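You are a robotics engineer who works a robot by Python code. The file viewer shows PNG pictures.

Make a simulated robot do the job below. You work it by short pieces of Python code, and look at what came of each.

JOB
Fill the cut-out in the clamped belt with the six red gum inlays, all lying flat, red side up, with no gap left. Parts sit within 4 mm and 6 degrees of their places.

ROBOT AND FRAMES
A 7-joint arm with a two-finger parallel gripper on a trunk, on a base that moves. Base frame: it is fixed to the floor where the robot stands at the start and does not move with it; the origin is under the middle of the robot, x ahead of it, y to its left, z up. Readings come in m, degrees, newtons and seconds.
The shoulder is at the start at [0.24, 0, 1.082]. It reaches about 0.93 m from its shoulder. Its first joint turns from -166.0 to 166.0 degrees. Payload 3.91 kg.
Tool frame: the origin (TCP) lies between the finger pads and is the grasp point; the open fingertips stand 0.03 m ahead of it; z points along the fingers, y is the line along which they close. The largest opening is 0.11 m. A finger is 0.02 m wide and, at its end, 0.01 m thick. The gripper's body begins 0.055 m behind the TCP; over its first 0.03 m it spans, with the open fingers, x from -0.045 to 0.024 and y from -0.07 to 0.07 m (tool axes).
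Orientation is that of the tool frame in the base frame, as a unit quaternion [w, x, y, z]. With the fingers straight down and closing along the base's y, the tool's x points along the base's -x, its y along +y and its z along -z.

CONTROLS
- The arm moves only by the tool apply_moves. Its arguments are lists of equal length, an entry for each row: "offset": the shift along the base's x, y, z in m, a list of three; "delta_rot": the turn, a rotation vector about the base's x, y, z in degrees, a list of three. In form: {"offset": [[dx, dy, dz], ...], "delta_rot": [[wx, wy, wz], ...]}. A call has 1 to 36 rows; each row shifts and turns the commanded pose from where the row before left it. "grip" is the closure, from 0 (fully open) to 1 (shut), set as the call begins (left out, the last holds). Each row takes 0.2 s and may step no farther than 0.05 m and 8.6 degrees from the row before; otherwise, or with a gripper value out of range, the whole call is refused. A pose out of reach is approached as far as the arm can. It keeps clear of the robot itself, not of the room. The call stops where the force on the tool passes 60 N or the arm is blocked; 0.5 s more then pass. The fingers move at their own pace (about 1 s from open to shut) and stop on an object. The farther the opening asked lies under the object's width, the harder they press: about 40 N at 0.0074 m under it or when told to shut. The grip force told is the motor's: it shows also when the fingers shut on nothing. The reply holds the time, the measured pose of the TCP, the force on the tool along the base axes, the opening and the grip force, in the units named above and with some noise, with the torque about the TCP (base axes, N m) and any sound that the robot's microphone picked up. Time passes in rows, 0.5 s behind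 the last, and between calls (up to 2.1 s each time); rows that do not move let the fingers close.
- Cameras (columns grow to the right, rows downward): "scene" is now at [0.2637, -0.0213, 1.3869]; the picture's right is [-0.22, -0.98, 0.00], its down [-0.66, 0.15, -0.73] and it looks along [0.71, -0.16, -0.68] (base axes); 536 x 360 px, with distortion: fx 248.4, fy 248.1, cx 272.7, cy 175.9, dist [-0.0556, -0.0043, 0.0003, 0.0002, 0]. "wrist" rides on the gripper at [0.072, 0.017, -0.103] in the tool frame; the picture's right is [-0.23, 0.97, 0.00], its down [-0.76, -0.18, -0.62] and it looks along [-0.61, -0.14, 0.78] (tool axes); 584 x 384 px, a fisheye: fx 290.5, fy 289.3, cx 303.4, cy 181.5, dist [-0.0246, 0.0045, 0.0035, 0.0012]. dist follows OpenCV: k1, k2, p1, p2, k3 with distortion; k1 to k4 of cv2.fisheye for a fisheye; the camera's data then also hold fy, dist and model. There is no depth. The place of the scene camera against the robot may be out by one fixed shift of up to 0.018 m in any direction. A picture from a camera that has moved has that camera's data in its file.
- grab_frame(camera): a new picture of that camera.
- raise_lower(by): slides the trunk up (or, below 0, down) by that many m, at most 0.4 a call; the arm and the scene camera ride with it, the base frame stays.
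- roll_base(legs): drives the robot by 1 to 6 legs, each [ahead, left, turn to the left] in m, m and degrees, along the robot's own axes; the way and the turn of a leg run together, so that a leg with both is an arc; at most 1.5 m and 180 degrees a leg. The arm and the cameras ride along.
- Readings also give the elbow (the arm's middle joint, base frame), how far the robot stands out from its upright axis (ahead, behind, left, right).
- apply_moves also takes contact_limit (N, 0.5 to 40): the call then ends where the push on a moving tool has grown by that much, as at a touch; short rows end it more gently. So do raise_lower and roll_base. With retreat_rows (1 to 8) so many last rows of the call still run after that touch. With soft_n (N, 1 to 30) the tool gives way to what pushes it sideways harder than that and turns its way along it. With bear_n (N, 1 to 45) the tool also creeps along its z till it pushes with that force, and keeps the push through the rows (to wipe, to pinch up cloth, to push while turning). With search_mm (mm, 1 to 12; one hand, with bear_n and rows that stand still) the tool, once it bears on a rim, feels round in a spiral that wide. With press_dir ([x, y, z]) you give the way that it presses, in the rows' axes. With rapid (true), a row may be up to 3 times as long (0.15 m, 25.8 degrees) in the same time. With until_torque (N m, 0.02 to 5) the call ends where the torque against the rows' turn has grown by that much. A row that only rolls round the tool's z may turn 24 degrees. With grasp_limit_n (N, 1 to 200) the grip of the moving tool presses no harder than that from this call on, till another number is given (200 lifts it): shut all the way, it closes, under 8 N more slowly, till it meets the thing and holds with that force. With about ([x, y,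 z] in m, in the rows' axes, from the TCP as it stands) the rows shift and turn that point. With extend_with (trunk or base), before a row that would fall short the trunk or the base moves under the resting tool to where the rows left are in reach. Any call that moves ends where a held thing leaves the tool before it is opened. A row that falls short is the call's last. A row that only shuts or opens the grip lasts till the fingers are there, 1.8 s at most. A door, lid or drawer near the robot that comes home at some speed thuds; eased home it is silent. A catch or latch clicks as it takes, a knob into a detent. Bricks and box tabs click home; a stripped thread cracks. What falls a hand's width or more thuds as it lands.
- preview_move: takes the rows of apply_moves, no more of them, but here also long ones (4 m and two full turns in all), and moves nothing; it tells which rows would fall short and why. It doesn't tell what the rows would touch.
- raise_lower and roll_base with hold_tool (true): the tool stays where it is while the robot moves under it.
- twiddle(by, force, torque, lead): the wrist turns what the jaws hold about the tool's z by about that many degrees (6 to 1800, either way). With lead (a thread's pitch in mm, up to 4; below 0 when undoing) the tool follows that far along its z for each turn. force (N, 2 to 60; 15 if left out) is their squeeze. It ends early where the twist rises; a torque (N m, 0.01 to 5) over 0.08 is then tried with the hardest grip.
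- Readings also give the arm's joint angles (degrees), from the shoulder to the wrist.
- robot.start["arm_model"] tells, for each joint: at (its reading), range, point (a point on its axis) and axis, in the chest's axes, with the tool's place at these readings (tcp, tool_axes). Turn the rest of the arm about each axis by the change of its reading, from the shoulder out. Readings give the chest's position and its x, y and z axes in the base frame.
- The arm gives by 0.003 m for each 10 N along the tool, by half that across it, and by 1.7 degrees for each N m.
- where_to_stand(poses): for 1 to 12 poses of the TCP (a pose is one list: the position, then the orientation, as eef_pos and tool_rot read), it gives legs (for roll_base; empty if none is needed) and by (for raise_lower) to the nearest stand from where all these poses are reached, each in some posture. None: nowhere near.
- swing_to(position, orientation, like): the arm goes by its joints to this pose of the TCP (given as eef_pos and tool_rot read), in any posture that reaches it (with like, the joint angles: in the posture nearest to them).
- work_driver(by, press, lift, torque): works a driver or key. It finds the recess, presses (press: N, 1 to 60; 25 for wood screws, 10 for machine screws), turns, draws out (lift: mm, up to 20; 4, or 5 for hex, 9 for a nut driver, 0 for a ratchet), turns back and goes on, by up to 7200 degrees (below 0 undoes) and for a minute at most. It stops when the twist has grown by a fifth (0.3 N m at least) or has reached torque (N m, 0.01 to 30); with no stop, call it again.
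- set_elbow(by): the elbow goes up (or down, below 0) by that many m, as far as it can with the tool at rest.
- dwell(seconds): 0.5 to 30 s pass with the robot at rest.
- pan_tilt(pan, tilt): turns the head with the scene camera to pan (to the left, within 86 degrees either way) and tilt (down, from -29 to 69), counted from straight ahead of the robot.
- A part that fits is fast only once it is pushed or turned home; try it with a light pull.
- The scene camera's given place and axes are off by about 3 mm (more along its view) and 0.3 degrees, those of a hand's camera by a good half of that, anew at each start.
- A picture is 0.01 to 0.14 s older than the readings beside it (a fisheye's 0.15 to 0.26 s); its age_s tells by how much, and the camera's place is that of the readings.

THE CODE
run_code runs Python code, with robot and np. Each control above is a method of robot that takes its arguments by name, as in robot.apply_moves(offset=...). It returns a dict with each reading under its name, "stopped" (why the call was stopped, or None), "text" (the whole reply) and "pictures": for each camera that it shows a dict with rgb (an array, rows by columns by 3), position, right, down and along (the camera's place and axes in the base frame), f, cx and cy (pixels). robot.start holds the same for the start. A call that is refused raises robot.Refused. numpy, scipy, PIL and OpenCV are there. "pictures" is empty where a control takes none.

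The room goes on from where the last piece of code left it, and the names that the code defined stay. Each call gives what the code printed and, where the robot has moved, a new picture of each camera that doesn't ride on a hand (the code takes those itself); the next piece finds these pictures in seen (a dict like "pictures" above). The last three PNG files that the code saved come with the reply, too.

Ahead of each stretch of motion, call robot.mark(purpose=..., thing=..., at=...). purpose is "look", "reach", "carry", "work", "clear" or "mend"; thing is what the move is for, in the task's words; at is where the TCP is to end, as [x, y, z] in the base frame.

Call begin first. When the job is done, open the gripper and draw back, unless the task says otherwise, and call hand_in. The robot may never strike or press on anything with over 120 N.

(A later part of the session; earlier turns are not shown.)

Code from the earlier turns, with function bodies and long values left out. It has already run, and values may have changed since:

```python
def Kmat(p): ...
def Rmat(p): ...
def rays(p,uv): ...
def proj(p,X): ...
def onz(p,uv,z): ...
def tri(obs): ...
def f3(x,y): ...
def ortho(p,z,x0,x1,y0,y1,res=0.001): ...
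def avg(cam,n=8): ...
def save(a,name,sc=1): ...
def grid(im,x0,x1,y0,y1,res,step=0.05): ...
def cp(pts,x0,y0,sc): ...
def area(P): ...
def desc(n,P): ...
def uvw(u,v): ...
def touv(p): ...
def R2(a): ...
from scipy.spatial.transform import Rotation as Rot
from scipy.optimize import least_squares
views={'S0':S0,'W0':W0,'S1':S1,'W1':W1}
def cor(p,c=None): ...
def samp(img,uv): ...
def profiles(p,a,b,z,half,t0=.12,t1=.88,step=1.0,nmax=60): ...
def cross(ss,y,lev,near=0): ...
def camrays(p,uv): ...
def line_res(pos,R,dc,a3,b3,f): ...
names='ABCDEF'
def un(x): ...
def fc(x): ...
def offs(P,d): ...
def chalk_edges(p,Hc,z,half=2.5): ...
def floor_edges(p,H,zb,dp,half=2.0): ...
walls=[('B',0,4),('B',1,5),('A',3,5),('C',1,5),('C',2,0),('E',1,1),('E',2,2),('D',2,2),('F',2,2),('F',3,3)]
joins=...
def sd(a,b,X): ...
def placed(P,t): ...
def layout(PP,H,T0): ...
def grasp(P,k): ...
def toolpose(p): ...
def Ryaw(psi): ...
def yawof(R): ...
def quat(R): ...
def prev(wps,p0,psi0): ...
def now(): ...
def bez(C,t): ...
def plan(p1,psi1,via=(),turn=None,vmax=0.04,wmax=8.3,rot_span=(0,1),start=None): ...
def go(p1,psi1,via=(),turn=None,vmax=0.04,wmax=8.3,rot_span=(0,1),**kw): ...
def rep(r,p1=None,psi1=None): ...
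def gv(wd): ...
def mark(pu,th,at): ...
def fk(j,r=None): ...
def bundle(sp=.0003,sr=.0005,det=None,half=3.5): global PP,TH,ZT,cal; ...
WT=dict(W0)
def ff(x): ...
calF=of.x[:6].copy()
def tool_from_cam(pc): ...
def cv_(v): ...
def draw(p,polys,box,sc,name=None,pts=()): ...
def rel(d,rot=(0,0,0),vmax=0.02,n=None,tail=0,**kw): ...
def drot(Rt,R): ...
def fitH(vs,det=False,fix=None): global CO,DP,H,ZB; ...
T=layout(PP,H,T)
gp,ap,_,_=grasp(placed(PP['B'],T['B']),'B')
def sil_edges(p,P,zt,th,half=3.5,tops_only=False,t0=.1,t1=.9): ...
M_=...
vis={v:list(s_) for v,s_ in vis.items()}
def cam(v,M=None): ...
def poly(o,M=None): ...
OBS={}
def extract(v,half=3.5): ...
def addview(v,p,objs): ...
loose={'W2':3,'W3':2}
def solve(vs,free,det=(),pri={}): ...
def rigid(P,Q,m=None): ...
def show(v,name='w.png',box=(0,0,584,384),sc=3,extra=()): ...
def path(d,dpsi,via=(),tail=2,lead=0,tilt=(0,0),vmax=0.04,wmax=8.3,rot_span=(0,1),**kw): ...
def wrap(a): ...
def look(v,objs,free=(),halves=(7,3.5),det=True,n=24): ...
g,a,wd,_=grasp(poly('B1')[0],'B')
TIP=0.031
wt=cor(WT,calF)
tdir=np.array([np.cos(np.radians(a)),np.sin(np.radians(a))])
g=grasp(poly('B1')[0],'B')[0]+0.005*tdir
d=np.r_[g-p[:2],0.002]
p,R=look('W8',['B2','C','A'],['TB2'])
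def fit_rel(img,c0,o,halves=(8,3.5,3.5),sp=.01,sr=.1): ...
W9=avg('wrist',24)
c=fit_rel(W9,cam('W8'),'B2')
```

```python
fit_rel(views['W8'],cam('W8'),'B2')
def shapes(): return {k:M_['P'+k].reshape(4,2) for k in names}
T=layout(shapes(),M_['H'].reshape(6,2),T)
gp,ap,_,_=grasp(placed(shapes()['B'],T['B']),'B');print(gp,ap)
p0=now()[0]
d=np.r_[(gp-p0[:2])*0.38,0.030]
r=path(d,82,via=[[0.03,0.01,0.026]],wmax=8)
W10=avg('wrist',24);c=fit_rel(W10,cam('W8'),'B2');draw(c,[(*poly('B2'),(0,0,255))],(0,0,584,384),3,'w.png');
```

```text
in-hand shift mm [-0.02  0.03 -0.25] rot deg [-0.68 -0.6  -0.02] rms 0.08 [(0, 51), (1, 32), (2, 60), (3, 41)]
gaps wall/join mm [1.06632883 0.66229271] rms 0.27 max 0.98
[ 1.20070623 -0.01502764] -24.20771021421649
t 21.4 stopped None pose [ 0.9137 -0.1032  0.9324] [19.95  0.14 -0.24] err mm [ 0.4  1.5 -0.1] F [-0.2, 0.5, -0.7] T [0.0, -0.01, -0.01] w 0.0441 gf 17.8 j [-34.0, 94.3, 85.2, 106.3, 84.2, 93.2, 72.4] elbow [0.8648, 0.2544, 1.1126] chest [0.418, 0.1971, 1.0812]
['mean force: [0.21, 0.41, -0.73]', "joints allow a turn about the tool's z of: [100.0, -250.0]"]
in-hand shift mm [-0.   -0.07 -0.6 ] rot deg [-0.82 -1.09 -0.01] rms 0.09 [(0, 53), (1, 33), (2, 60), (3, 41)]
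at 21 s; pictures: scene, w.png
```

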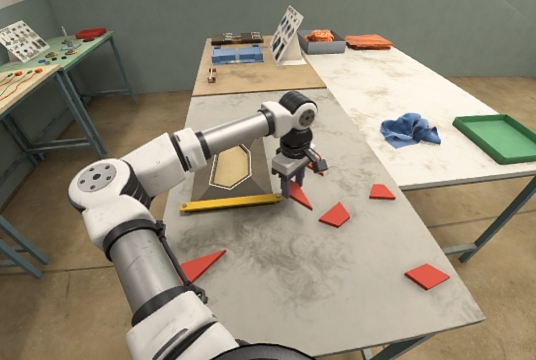

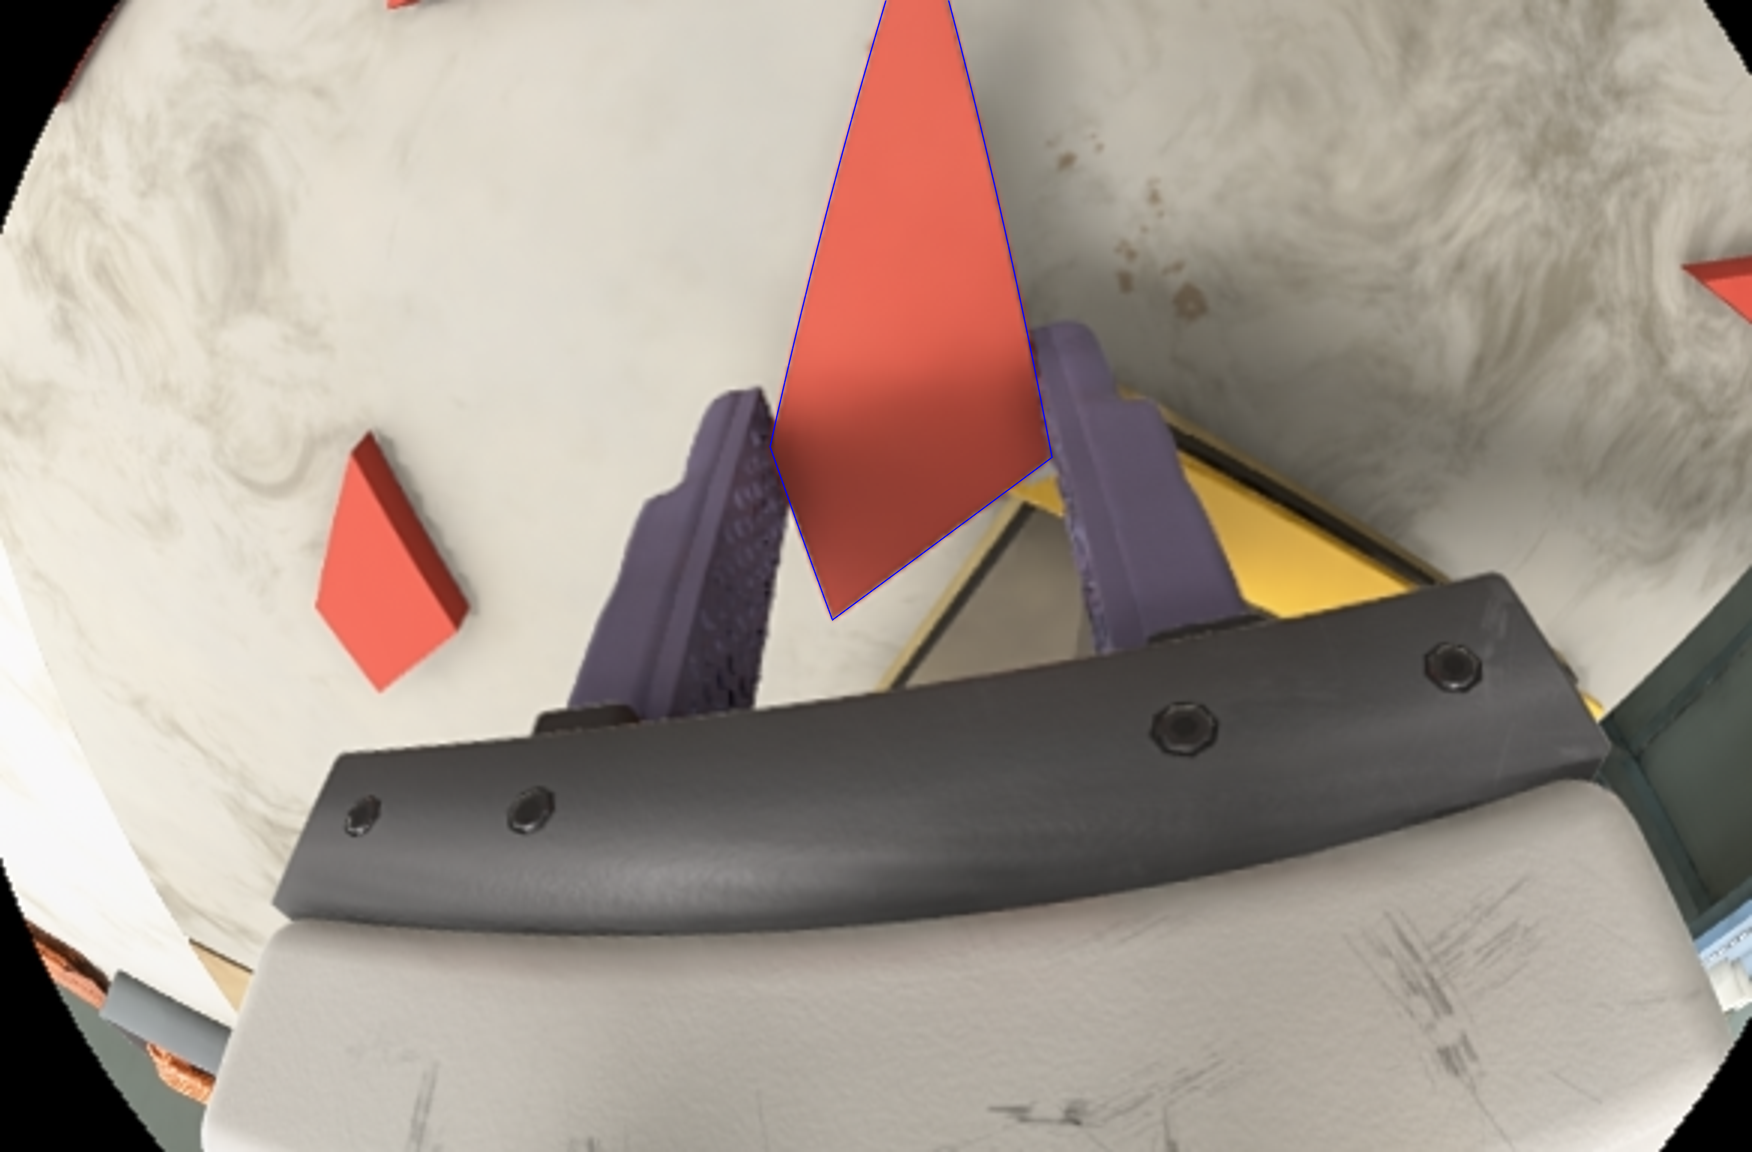

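```python
addview('W10',W10,['E','F']);addview('S10',avg('scene'),['A','C','D','F','H'])
for hf in (6,3.5):
    for v in ('W10','S10'): extract(v,hf)
    solve(['W10','S10'],['vW10','vS10'])
solve(list(views),list(M_),det=['W10'])
T=layout(shapes(),M_['H'].reshape(6,2),T)
def target(o,vg,Tk):
    pg,Rg=tool_from_cam(cam(vg));t0=M_['T'+o];da=Tk[2]-t0[2]
    xy=Tk[:2]+R2(da)@(pg[:2]-t0[:2])
    return xy,wrap(yawof(Rg)[0]+np.degrees(da)),pg[2]-(M_['ZT']-M_['TH'])[0]
xy,psi,hb=target('B2','W8',T['B']);print(xy,psi,hb)
p,R=tool_from_cam(cam('W10'));d=np.r_[xy,M_['ZB'][0]+0.010+hb]-p;print(d)
r=path(d,wrap(psi-yawof(R)[0]),via=[[0.05,0.015,0.02],d+[-0.02,-0.005,0.035]],rot_span=(0,.95))
p,R=look('W11',['H']);show('W11');print(xy,psi)
```

```text
W10 E 0 1 53 0.09 0.06 | W10 E 0 0 55 -0.06 0.03 | W10 E 1 0 41 0.02 0.07 | W10 E 2 0 28 0.02 0.04 | W10 E 3 0 26 0.03 0.04 | W10 F 0 1 19 0.03 0.08 | W10 F 3 1 15 -0.02 0.07 | W10 F 3 0 7 0.11 0.06 | 
calW [ 0.72  0.91  1.05 -1.68  0.41 -0.68] sd [0.63 1.52 1.96 0.99 1.42 1.59]
calS [-7.25  4.97 -1.05 -1.19 -0.77  1.59] sd [1.24 1.91 2.02 1.27 1.9  1.66]
ZT [866.13] sd [2.44]
TH [11.42] sd [0.03]
H [1080.42   68.63 1040.87   29.76 1065.22  -38.36 1167.46  -79.61 1271.42  -68.37 1215.96    5.08] sd [1.53 1.08 1.32 1.06 1.31 0.91 1.64 1.06 1.93 1.22 2.01 1.41]
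ZB [869.6] sd [2.53]
DP [8.38] sd [0.18]
CO [9.03] sd [0.19]
bias [ 70.8  126.4   57.68 -60.24] sd [21.91 78.85 15.9  54.76]
TB1 [ 734.12 -151.92  469.85] sd [0.62 0.57 0.64]
TB2 [ 734.37 -151.78  472.68] sd [0.62 0.58 0.8 ]
vW10 [-0.59 -0.03  0.74  1.97  2.73  0.48] sd [0.7  0.58 0.52 1.78 1.58 1.03]
gaps wall/join mm [0.81108747 0.89230725] rms 0.12 max 0.3
[ 1.20492872 -0.0154588 ] 155.7257725973305 0.033085245994096124
[ 0.29153774  0.0883408  -0.02398402]
t 25.7 stopped None pose [ 1.2055 -0.0157  0.9079] [155.72  -0.2    0.33] err mm [ 0.2 -0.9 -0.5] F [0.5, 0.3, -0.2] T [0.03, -0.01, -0.03] w 0.0441 gf 18.5 j [-13.3, 93.5, 93.8, 27.2, 85.3, 91.3, -4.6] elbow [0.8756, 0.1267, 1.1018] chest [0.418, 0.1972, 1.0812]
['mean force: [0.79, 0.02, -0.07]', "joints allow a turn about the tool's z of: [170.0, -160.0]"]
W11 c 2 0 42 -0.04 0.08 | W11 c 3 0 36 -0.03 0.05 | W11 c 4 0 41 0.07 0.23 | W11 c 5 0 22 -0.09 0.11 | W11 f 2 1 48 0.08 0.09 | W11 f 5 1 14 0.05 0.07 | 
vW11 [ 2.68  1.22 -0.96 -1.45  1.7  -1.34] sd [0.25 0.3  0.07 1.46 1.17 1.37]
W11 tool [ 1.204  -0.0179  0.9145] [155.84   0.07   0.3 ] vs reading [-1.5 -2.2  6.6]
[ 1.20492872 -0.0154588 ] 155.7257725973305
at 26 s; pictures: scene, w.png
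```

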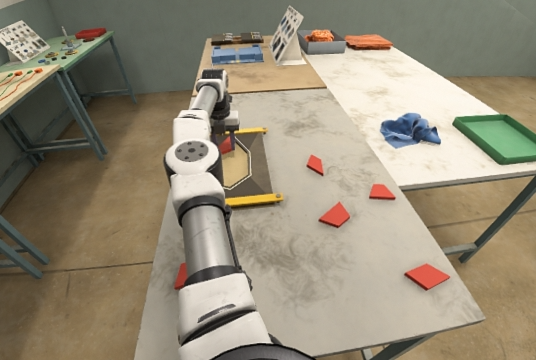

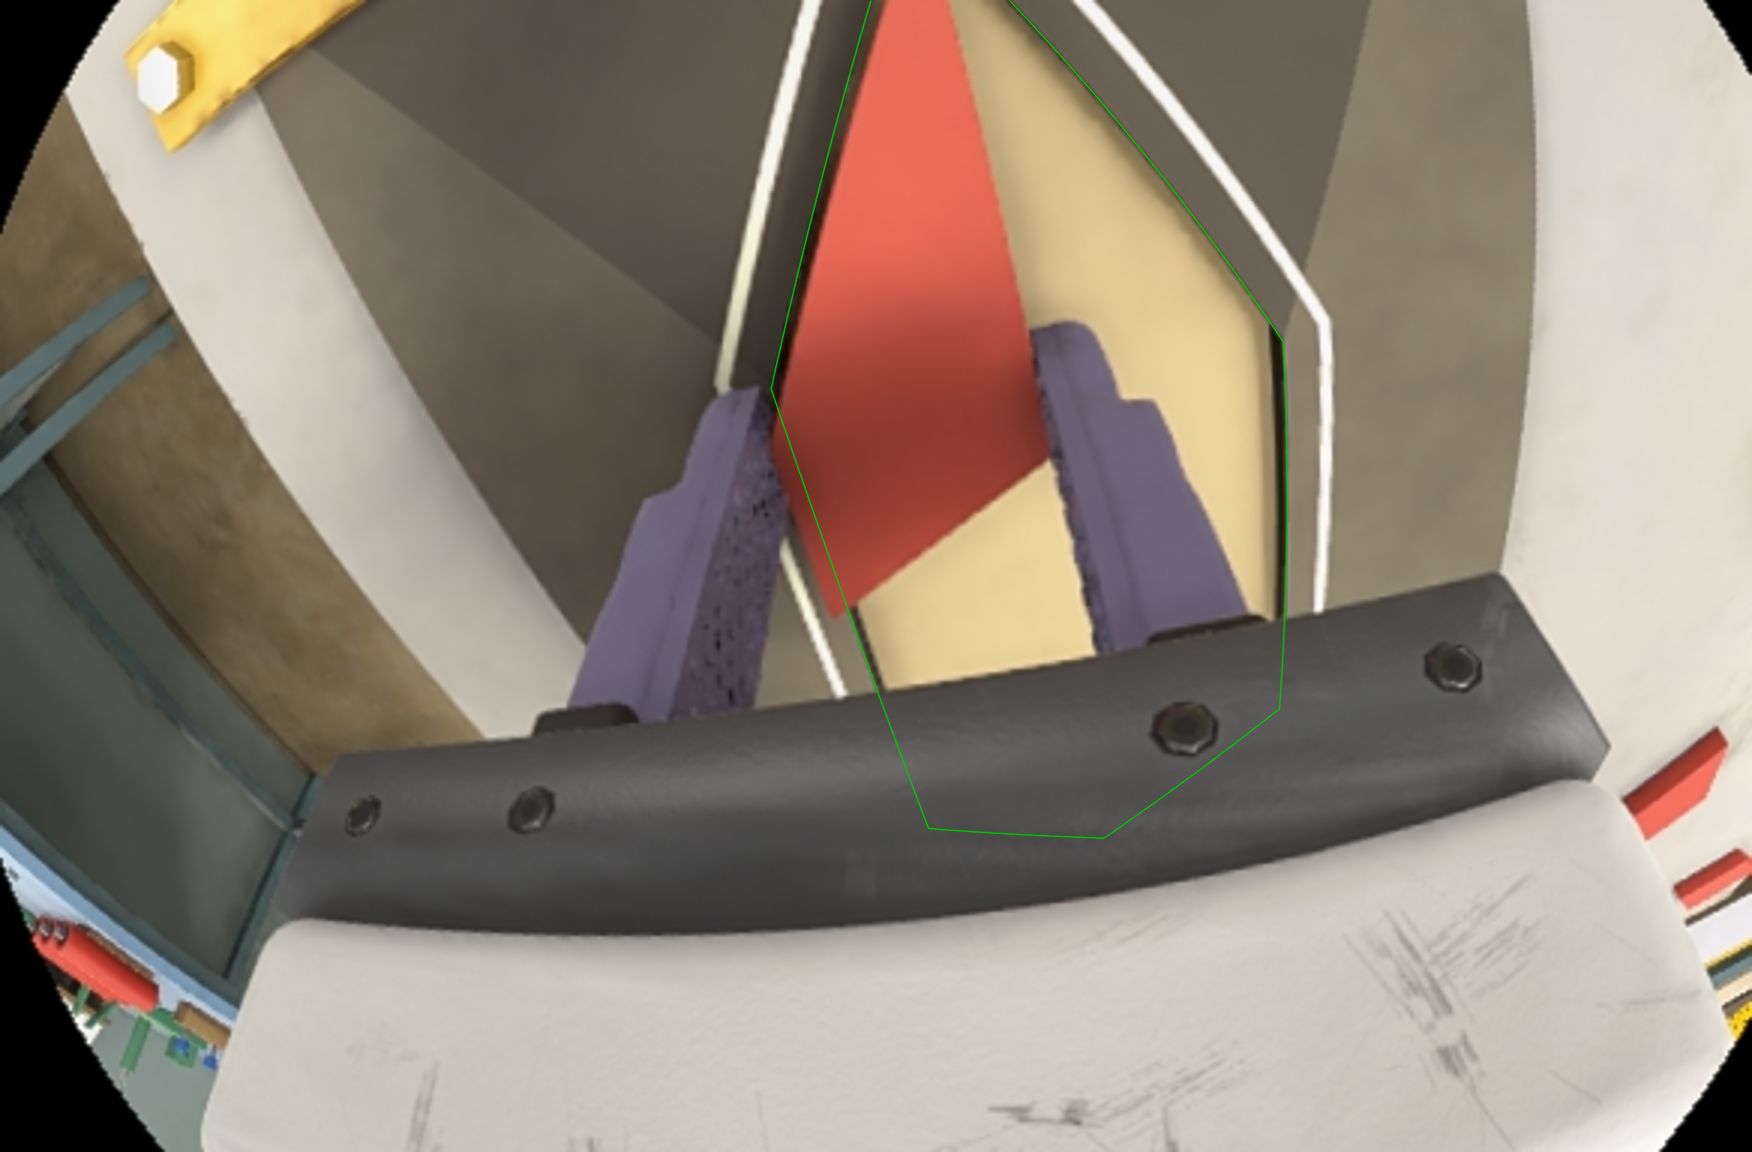

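```python
c=dict(cam('W11'));c['rgb']=255*(np.clip(c['rgb'],0,255)/255)**0.55
h=M_['H'].reshape(6,2)
a1=draw(c,[],(225,0,345,240),5);a2=draw(c,[],(335,0,475,240),5)
save(np.hstack([a1,a2]),'c.png')
c=cam('W11')
for i,(t0,t1) in [(2,(.6,.9)),(3,(.1,.3)),(3,(.5,.7)),(4,(.3,.5)),(4,(.6,.8)),(5,(.42,.55))]:
    uv,nn,ss,pr,X=profiles(c,h[i],h[(i+1)%6],M_['ZB'][0],22,t0,t1)
    print(i,pr.mean(0)[48::4,1].round().astype(int))
```

```text
2 [185 172 151 140 138 131  91  43  30  48  94 127 130 129 129 129 129 130 129 128 138 180 234 248 230 185 137 127 129 129 129 129 129]
3 [188 184 178 170 160 146 133 127 124 107  88  95  99  99  99  99  99  99 100 100 100 100  99 126 201 243 247 242 201 129 100 101 103]
3 [175 169 162 152 139 127 118 112 106  88  78  92  96  95  95  96  96  96  97  97  98  98  99  97 107 170 232 245 245 239 191 119  97]
4 [109 109 109 111 110  92  64  57  60  60  57  57  58  59  60  62  63  65  68  72  76  79  81  82  84 123 202 241 246 246 237 186 112]
4 [101 101 102 103 105  94  56  29  27  32  44  53  55  56  57  58  59  60  61  63  66  69  69  70  94 166 227 239 240 227 170 101  77]
5 [180 176 173 171 169 168 157 113  65  65 100 123 125 124 124 124 124 124 122 127 168 225 243 230 177 128 119 120 120 119 117 116 115]
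at 26 s; pictures: c.png
```

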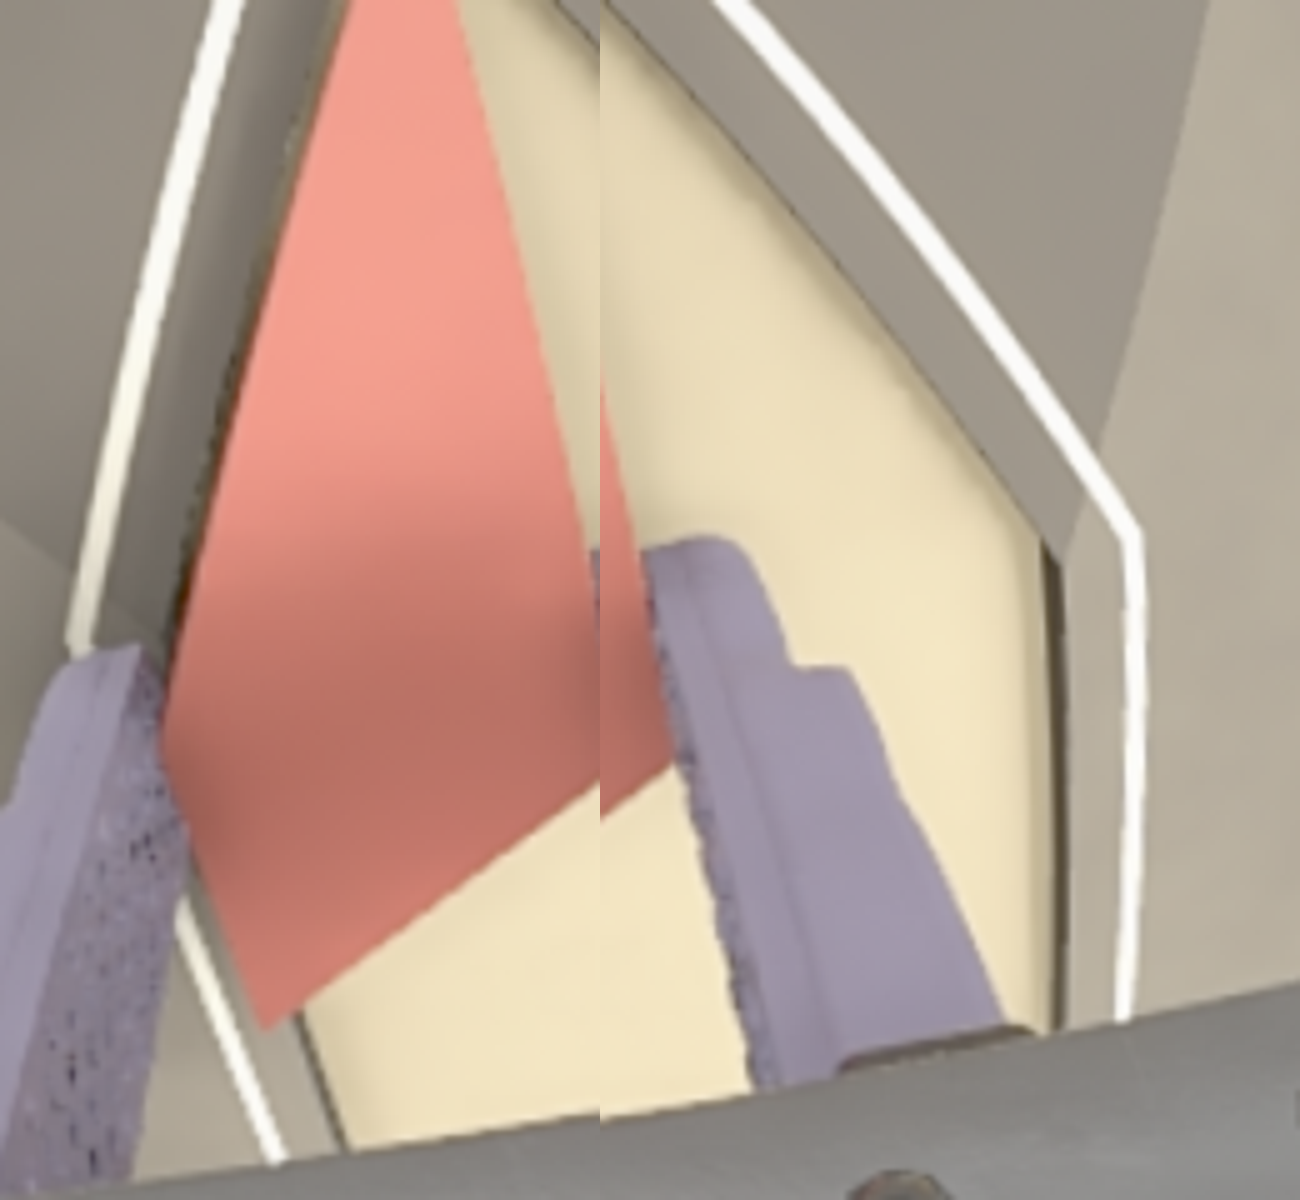

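```python
loose['W11']=2
solve(list(views),list(M_),det=['W11'])
T=layout(shapes(),M_['H'].reshape(6,2),T)
def heldpose(o,vg,v):
    cg=fit_rel(views[v],cam(vg),o,sr=np.array([.002,.002,.1]),sp=np.array([.01,.01,.001]));c=cam(v);P,z=poly(o)
    f=lambda X:((X-cg['position'])@Rmat(cg))@Rmat(c).T+c['position']
    return f(np.c_[P,[z-M_['TH'][0]]*4])
def gaps(k,Q,others={}):
    h=M_['H'].reshape(6,2)
    print(' walls',[(j,(-sd(h[j],h[(j+1)%6],Q[[i,(i+1)%4],:2])*1000).round(2).tolist()) for kk,i,j in walls if kk==k],end=' ')
    for k1,i,k2,j in joins+[('B',3,'D',0),('A',1,'E',0)]:
        if k2==k: k1,i,k2,j=k2,j,k1,i
        if k1==k and k2 in others:
            O=others[k2];a,b=O[j],O[(j+1)%4];t=(b-a)/np.linalg.norm(b-a);e=Q[[i,(i+1)%4],:2];s_=(e-a)@t;sc=np.clip(s_,0,np.linalg.norm(b-a))
            if abs(sc[0]-sc[1])<1e-4: continue
            e=e[0]+((sc-s_[0])/(s_[1]-s_[0]))[:,None]*(e[1]-e[0]); print(k2,(sd(a,b,e)*1000).round(2).tolist(),end=' ')
    print()
done={}
def status(o,vg,v,Tk):
    Q=heldpose(o,vg,v);t=rigid(shapes()[o[0]],Q[:,:2]);p,R=tool_from_cam(cam(v));da=np.radians(wrap(np.degrees(Tk[2]-t[2])))
    dxy=Tk[:2]+R2(da)@(p[:2]-t[:2])-p[:2]
    print('need xy mm',(dxy*1000).round(2),'yaw',np.degrees(da).round(2),'bottom over belt',((Q[:,2]-M_['ZB'])*1000).round(1),'tips over belt',((p[2]-TIP-M_['ZB'])*1000).round(1))
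    gaps(o[0],Q,{k:poly(s_)[0] for k,s_ in done.items()})
    return dxy,np.degrees(da),Q[:,2].mean()-M_['ZB'][0]
dxy,da,hz=status('B2','W8','W11',T['B'])
r=rel(np.r_[dxy,0.002-hz],[0,0,da],vmax=.008,tail=2)
loose['W12']=2;p,R=look('W12',['H']);dxy,da,hz=status('B2','W8','W12',T['B']);show('W12');
```

```text
W11 c 2 0 42 -0.01 0.08 | W11 c 3 0 36 0.00 0.04 | W11 c 4 0 41 0.00 0.05 | W11 c 5 0 22 0.02 0.10 | W11 f 2 1 48 0.02 0.09 | W11 f 5 1 14 -0.01 0.06 | 
calW [ 0.96  0.86  0.95 -1.69  0.71 -1.05] sd [0.58 1.52 1.94 0.97 1.32 1.5 ]
calS [-7.4   4.98 -1.45 -1.15 -1.21  1.35] sd [1.23 1.91 1.99 1.24 1.82 1.58]
ZT [865.99] sd [2.44]
TH [11.43] sd [0.03]
H [1081.27   69.33 1041.55   30.27 1065.95  -37.99 1168.48  -79.37 1272.4   -67.97 1217.86    5.09] sd [1.14 0.88 0.92 0.92 0.9  0.71 1.09 0.82 1.28 0.97 1.17 1.  ]
ZB [869.13] sd [2.48]
DP [8.39] sd [0.16]
CO [8.96] sd [0.07]
bias [ 70.68  94.29  57.4  -73.83] sd [21.87 46.5  15.83 37.09]
TB1 [ 734.31 -151.69  469.8 ] sd [0.55 0.51 0.63]
TB2 [ 734.56 -151.55  472.64] sd [0.55 0.51 0.8 ]
vW11 [ 1.24  0.73 -1.08 -0.57  2.48 -1.  ] sd [1.14 1.14 0.82 3.3  2.82 2.95]
gaps wall/join mm [0.79735294 1.07262128] rms 0.12 max 0.32
in-hand shift mm [-0.07  0.05  0.04] rot deg [-0.05  0.03  0.02] rms 0.09 [(0, 35), (1, 30), (2, 60), (3, 42)]
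need xy mm [0.97 2.16] yaw -0.25 bottom over belt [11.8 12.1 12.2 11.9] tips over belt [14.1]
 walls [(4, [2.36, 2.89]), (5, [3.16, 3.29])] 
t 26.8 stopped None pose [ 1.2072 -0.0145  0.9004] [155.57  -0.07   0.17] err mm [ 0.7 -0.9  2.5] F [0.1, 1.2, -0.2] T [0.01, 0.0, 0.01] w 0.0441 gf 18.4 j [-13.8, 92.8, 94.0, 27.9, 85.5, 90.5, -4.7] elbow [0.8734, 0.1302, 1.0972] chest [0.418, 0.1971, 1.0812]
['mean force: [0.09, -0.05, -0.24]', "joints allow a turn about the tool's z of: [170.0, -160.0]"]
W12 c 2 0 35 0.11 0.09 | W12 c 3 0 37 -0.01 0.05 | W12 c 4 0 41 0.01 0.08 | W12 c 5 0 20 -0.04 0.08 | W12 f 2 1 41 -0.08 0.31 | W12 f 5 1 13 -0.04 0.09 | 
vW12 [-0.25  0.45  1.7   0.98  0.12 -2.98] sd [0.34 0.47 0.1  2.39 1.73 2.15]
W12 tool [ 1.2069 -0.0139  0.9043] [155.74   0.     0.15] vs reading [-0.3  0.6  4. ]
in-hand shift mm [-0.14  0.1   0.1 ] rot deg [-0.53  0.01 -0.06] rms 0.14 [(0, 48), (1, 30), (2, 60), (3, 41)]
need xy mm [-0.8 -1.4] yaw -0.03 bottom over belt [1.3 2.3 2.5 2. ] tips over belt [4.2]
 walls [(4, [-0.88, -0.69]), (5, [-0.81, -0.84])]
at 27 s; pictures: scene, w.png
```

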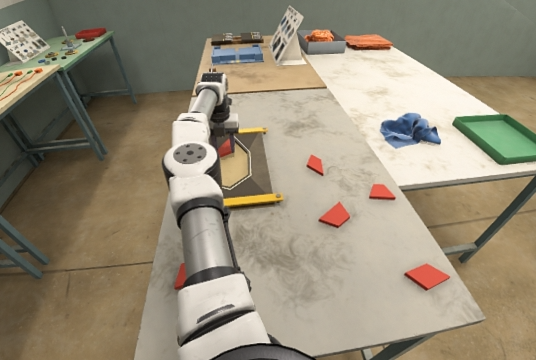

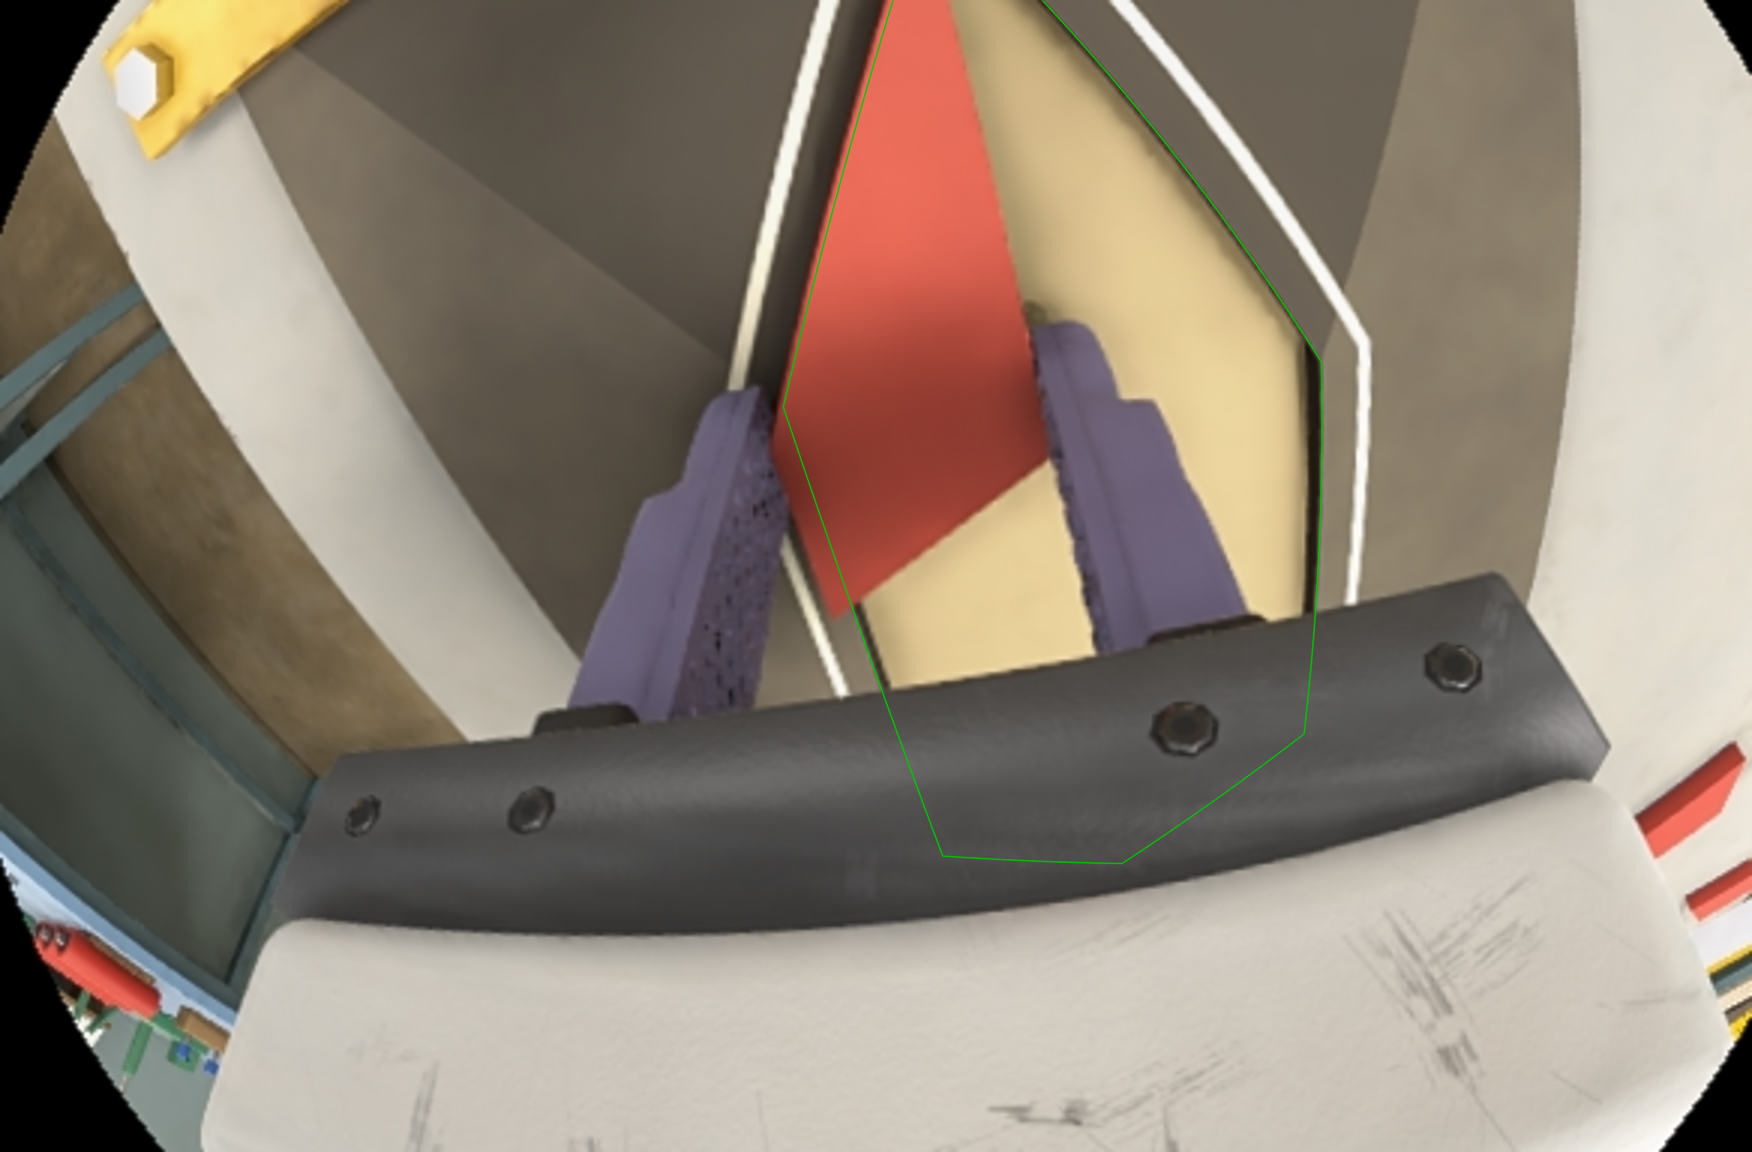

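```python
Ut=np.array([np.cos(np.radians(-23.3)),np.sin(np.radians(-23.3))]);Nl=np.array([-Ut[1],Ut[0]])
def rows(off,dr=None,tail=2,**kw):
    off=[list(map(float,o)) for o in off]+[[0,0,0]]*tail; dr=[[0,0,float(a)] for a in (dr or [])]; dr+= [[0,0,0]]*(len(off)-len(dr))
    r=robot.apply_moves(offset=off,delta_rot=dr,**kw);rep(r);return r
m=dxy-0.0003*Nl;pb=p.copy()
r=rows([[*m,-0.0008],[0,0,-0.0014],[0,0,-0.0014]],contact_limit=5)
loose['W13']=2;p,R=look('W13',['H']);print('cmd',m*1000,'got',(p-pb)*1000);dxy,da,hz=status('B2','W8','W13',T['B']);show('W13');
```

```text
t 28.0 stopped None pose [ 1.2055 -0.0175  0.8967] [155.59  -0.26   0.45] err mm None F [0.6, -0.8, 3.2] T [0.08, -0.03, 0.0] w 0.0441 gf 18.9 j [-13.6, 92.5, 94.1, 27.9, 85.6, 90.3, -4.9] elbow [0.8746, 0.1285, 1.0951] chest [0.4177, 0.1971, 1.0813]
['mean force: [0.36, -0.32, 2.92]', "joints allow a turn about the tool's z of: [170.0, -160.0]"]
W13 c 2 0 31 0.08 0.19 | W13 c 3 0 7 3.13 0.10 | W13 c 4 0 43 0.20 0.47 | W13 c 5 0 18 -0.34 0.34 | W13 f 2 1 38 -0.03 0.27 | W13 f 3 1 50 -0.12 0.67 | W13 f 5 1 12 -0.01 0.20 | 
vW13 [  1.1   -3.16  -0.73  -8.13 -16.32  -2.55] sd [0.43 0.49 0.11 2.56 2.22 2.51]
W13 tool [ 1.2083 -0.0186  0.901 ] [155.16  -0.21   1.32] vs reading [ 2.8 -1.1  4.3]
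cmd [-0.91648481 -1.67921677] got [ 1.44527158 -4.6540268  -3.32173343]
in-hand shift mm [-0.16  0.29  0.39] rot deg [-0.03  0.01  0.06] rms 0.07 [(0, 50), (1, 30), (2, 60), (3, 41)]
need xy mm [-2.55  2.79] yaw 0.43 bottom over belt [-1.8 -0.4 -0.2 -1.4] tips over belt [0.9]
 walls [(4, [0.87, 0.34]), (5, [2.26, 1.92])]
at 28 s; pictures: scene, w.png
```

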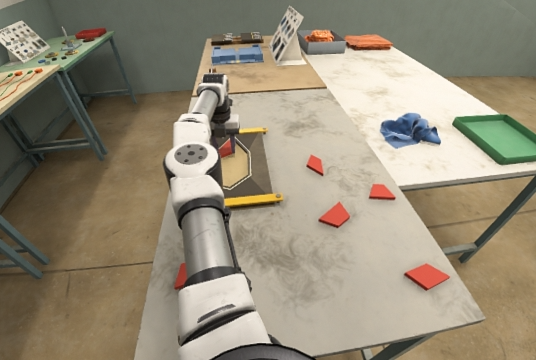

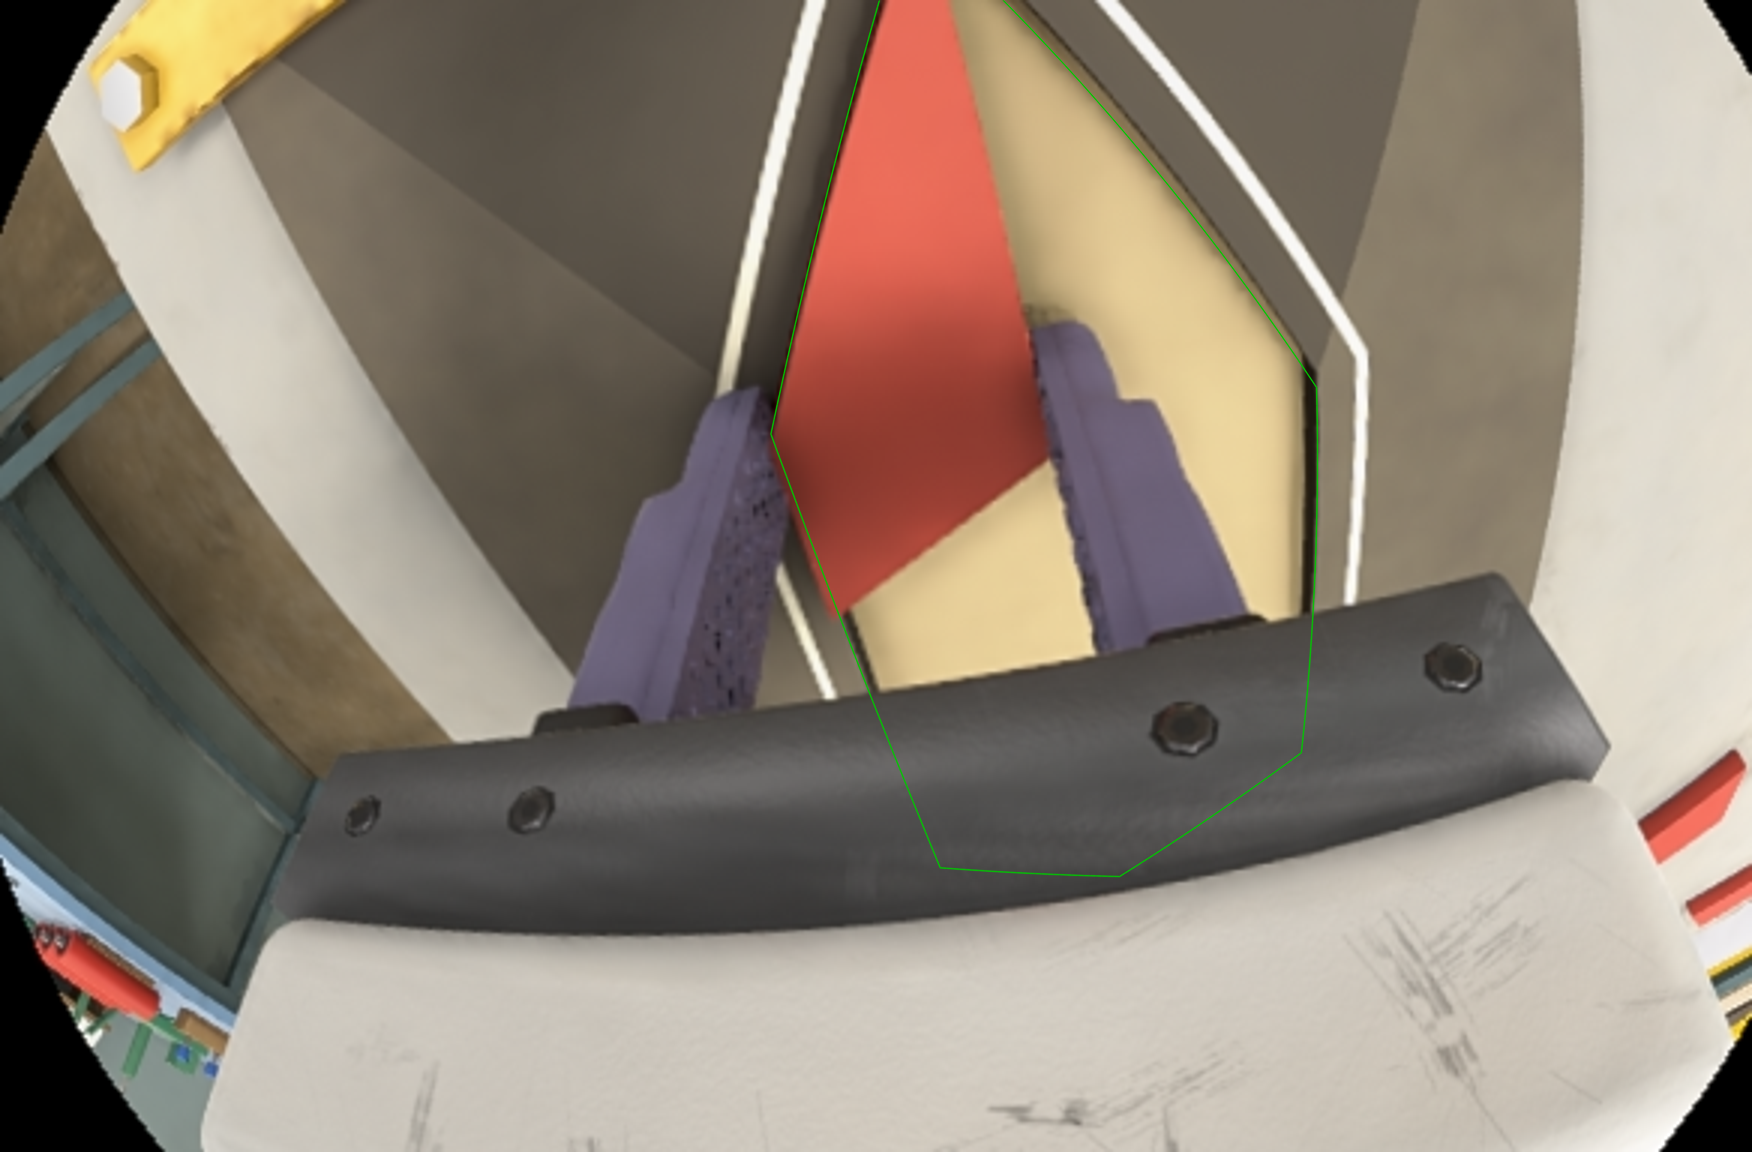

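```python
def chalk_edges(p,Hc,z,half=2.5):
    out=[]
    for i in range(6):
        uv,nn,ss,pr,X=profiles(p,Hc[i],Hc[(i+1)%6],z,half,.05,.95,nmax=90); pts=[]
        for j in range(len(uv)):
            y=pr[j,:,2] if half<3 else pr[j].mean(1); k=np.argmax(pr[j,:,2]); c=pr[j,k]
            if k<3 or k>len(ss)-4: continue
            b0,b1=y[:k].min(),y[k:].min();base=max(b0,b1)
            if y[k]-base<45 or base>150 or c[2]<0.78*c[0] or c[2]>c[0]+8: continue
            if half>=3:
                e0,e1=pr[j,np.argmin(y[:k])],pr[j,k+np.argmin(y[k:])]
                if any(e_[2]>e_[1]-3 or e_[0]>1.5*e_[1] for e_ in (e0,e1)): continue
            l=(y[k]+base)/2; a=cross(ss[:k+1],y[:k+1],l,ss[k]); b=cross(ss[k:],-y[k:],-l,ss[k])
            if a is None or b is None: continue
            pts.append(uv[j]+(a+b)/2*nn[j])
        if len(pts)>=5: out.append((i,np.array(pts)))
    return out
def rim_edges(p,h,zb):
    out=[]
    for i in range(6):
        a,b=h[i],h[(i+1)%6]
        uv,nn,ss,pr,X=profiles(p,a,b,zb,3,.05,.95); pts=[]
        if len(uv)==0: continue
        wd=-((proj(p,X-[0,0,.006])-uv)*nn).sum(1)
        for j in range(len(uv)):
            if wd[j]<3: continue
            y=pr[j,:,1];k=np.argmin(y);co=pr[j,-3:].mean(0);cm=pr[j,k]
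            if not(co[1]-cm[1]>30 and co[2]<co[1]-4 and co[0]<1.3*co[1] and cm[0]<1.6*cm[1] and co[1]<160): continue
            s_=cross(ss,y,(co[1]+cm[1])/2)
            if s_ is not None: pts.append(uv[j]+s_*nn[j])
        if len(pts)>=5: out.append((i,0,np.array(pts)))
    return out
_ex=extract
def extract(v,half=3.5):
    _ex(v,half)
    if v[0]=='W' and 'H' in vis[v] and v!='W5':
        p=cam(v);OBS[v]=[o for o in OBS[v] if o[0]!='f']
        if half<4: OBS[v]+=[('f',i,0,camrays(p,pts)) for i,l,pts in rim_edges(p,M_['H'].reshape(6,2),M_['ZB'][0])]
for v in ('W11','W12','W13'):
    M_['v'+v]=np.zeros(6);loose[v]=1.5
    for hf in (8,5,3.5): extract(v,hf);solve([v],['v'+v])
solve(list(views),list(M_),det=['W11','W12','W13'])
T=layout(shapes(),M_['H'].reshape(6,2),T)
for v in ('W11','W12','W13'):
    p,R=tool_from_cam(cam(v));print(v,p.round(5),yawof(R).round(2));dxy,da,hz=status('B2','W8',v,T['B'])
show('W13');
```

```text
W11 c 2 0 62 -0.01 0.09 | W11 c 3 0 54 0.01 0.05 | W11 c 4 0 61 0.01 0.06 | W11 c 5 0 26 0.00 0.08 | W11 f 2 0 16 0.02 0.11 | W12 c 2 0 52 0.05 0.11 | W12 c 3 0 55 0.00 0.06 | W12 c 4 0 60 0.00 0.08 | W12 c 5 0 26 -0.04 0.08 | W12 f 2 0 35 -0.03 0.11 | W13 c 2 0 49 0.02 0.12 | W13 c 3 0 56 0.01 0.05 | W13 c 4 0 59 -0.00 0.08 | W13 c 5 0 21 0.00 0.09 | W13 f 2 0 33 -0.02 0.12 | 
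calW [ 0.96  0.94  1.14 -1.68  0.42 -0.82] sd [0.55 1.51 1.93 0.96 1.23 1.42]
calS [-7.45  4.9  -1.15 -1.13 -0.8   1.7 ] sd [1.23 1.9  1.96 1.23 1.75 1.5 ]
ZT [865.97] sd [2.43]
TH [11.43] sd [0.03]
H [1081.56   68.42 1042.23   29.78 1066.43  -38.03 1168.48  -79.38 1271.54  -68.18 1217.71    4.2 ] sd [0.88 0.68 0.63 0.75 0.58 0.49 0.68 0.56 0.82 0.69 0.74 0.73]
ZB [869.09] sd [2.45]
DP [8.46] sd [0.17]
CO [9.44] sd [0.06]
bias [ 70.49 245.05  57.21  27.33] sd [21.85 53.59 15.8  38.3 ]
TB1 [ 734.37 -151.86  469.81] sd [0.5  0.44 0.63]
TB2 [ 734.62 -151.72  472.66] sd [0.51 0.44 0.79]
vW11 [ 1.5   0.3  -1.53 -0.81  2.92  0.66] sd [0.68 0.69 0.53 2.23 1.93 2.08]
vW12 [ 0.28 -0.14  1.21 -0.37 -0.9  -2.78] sd [0.67 0.68 0.53 2.24 1.85 2.02]
vW13 [-1.32  0.11  0.45  0.59  0.16 -1.16] sd [0.67 0.68 0.52 2.24 1.86 2.03]
gaps wall/join mm [0.39034412 1.02541963] rms 0.12 max 0.32
W11 [ 1.20534 -0.01792  0.91427] [155.8    0.11   0.18]
in-hand shift mm [-0.07  0.05  0.04] rot deg [-0.05  0.03  0.02] rms 0.09 [(0, 35), (1, 30), (2, 60), (3, 42)]
need xy mm [0.85 2.16] yaw -0.25 bottom over belt [11.8 12.2 12.2 12. ] tips over belt [14.2]
 walls [(4, [1.84, 2.42]), (5, [2.7, 2.81])] 
W12 [ 1.20704 -0.01449  0.90433] [155.67   0.04   0.24]
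in-hand shift mm [-0.14  0.1   0.1 ] rot deg [-0.53  0.01 -0.06] rms 0.14 [(0, 48), (1, 30), (2, 60), (3, 41)]
need xy mm [-0.92 -1.38] yaw -0.04 bottom over belt [1.3 2.4 2.7 2. ] tips over belt [4.2]
 walls [(4, [-1.39, -1.15]), (5, [-1.25, -1.28])] 
W13 [ 1.20652 -0.0166   0.90135] [155.66  -0.13   0.4 ]
in-hand shift mm [-0.16  0.29  0.39] rot deg [-0.03  0.01  0.06] rms 0.07 [(0, 50), (1, 30), (2, 60), (3, 41)]
need xy mm [-0.68  0.86] yaw -0.14 bottom over belt [-0.6 -0.3 -0.3 -0.7] tips over belt [1.3]
 walls [(4, [-0.02, 0.39]), (5, [0.87, 0.91])]
at 28 s; pictures: w.png
```

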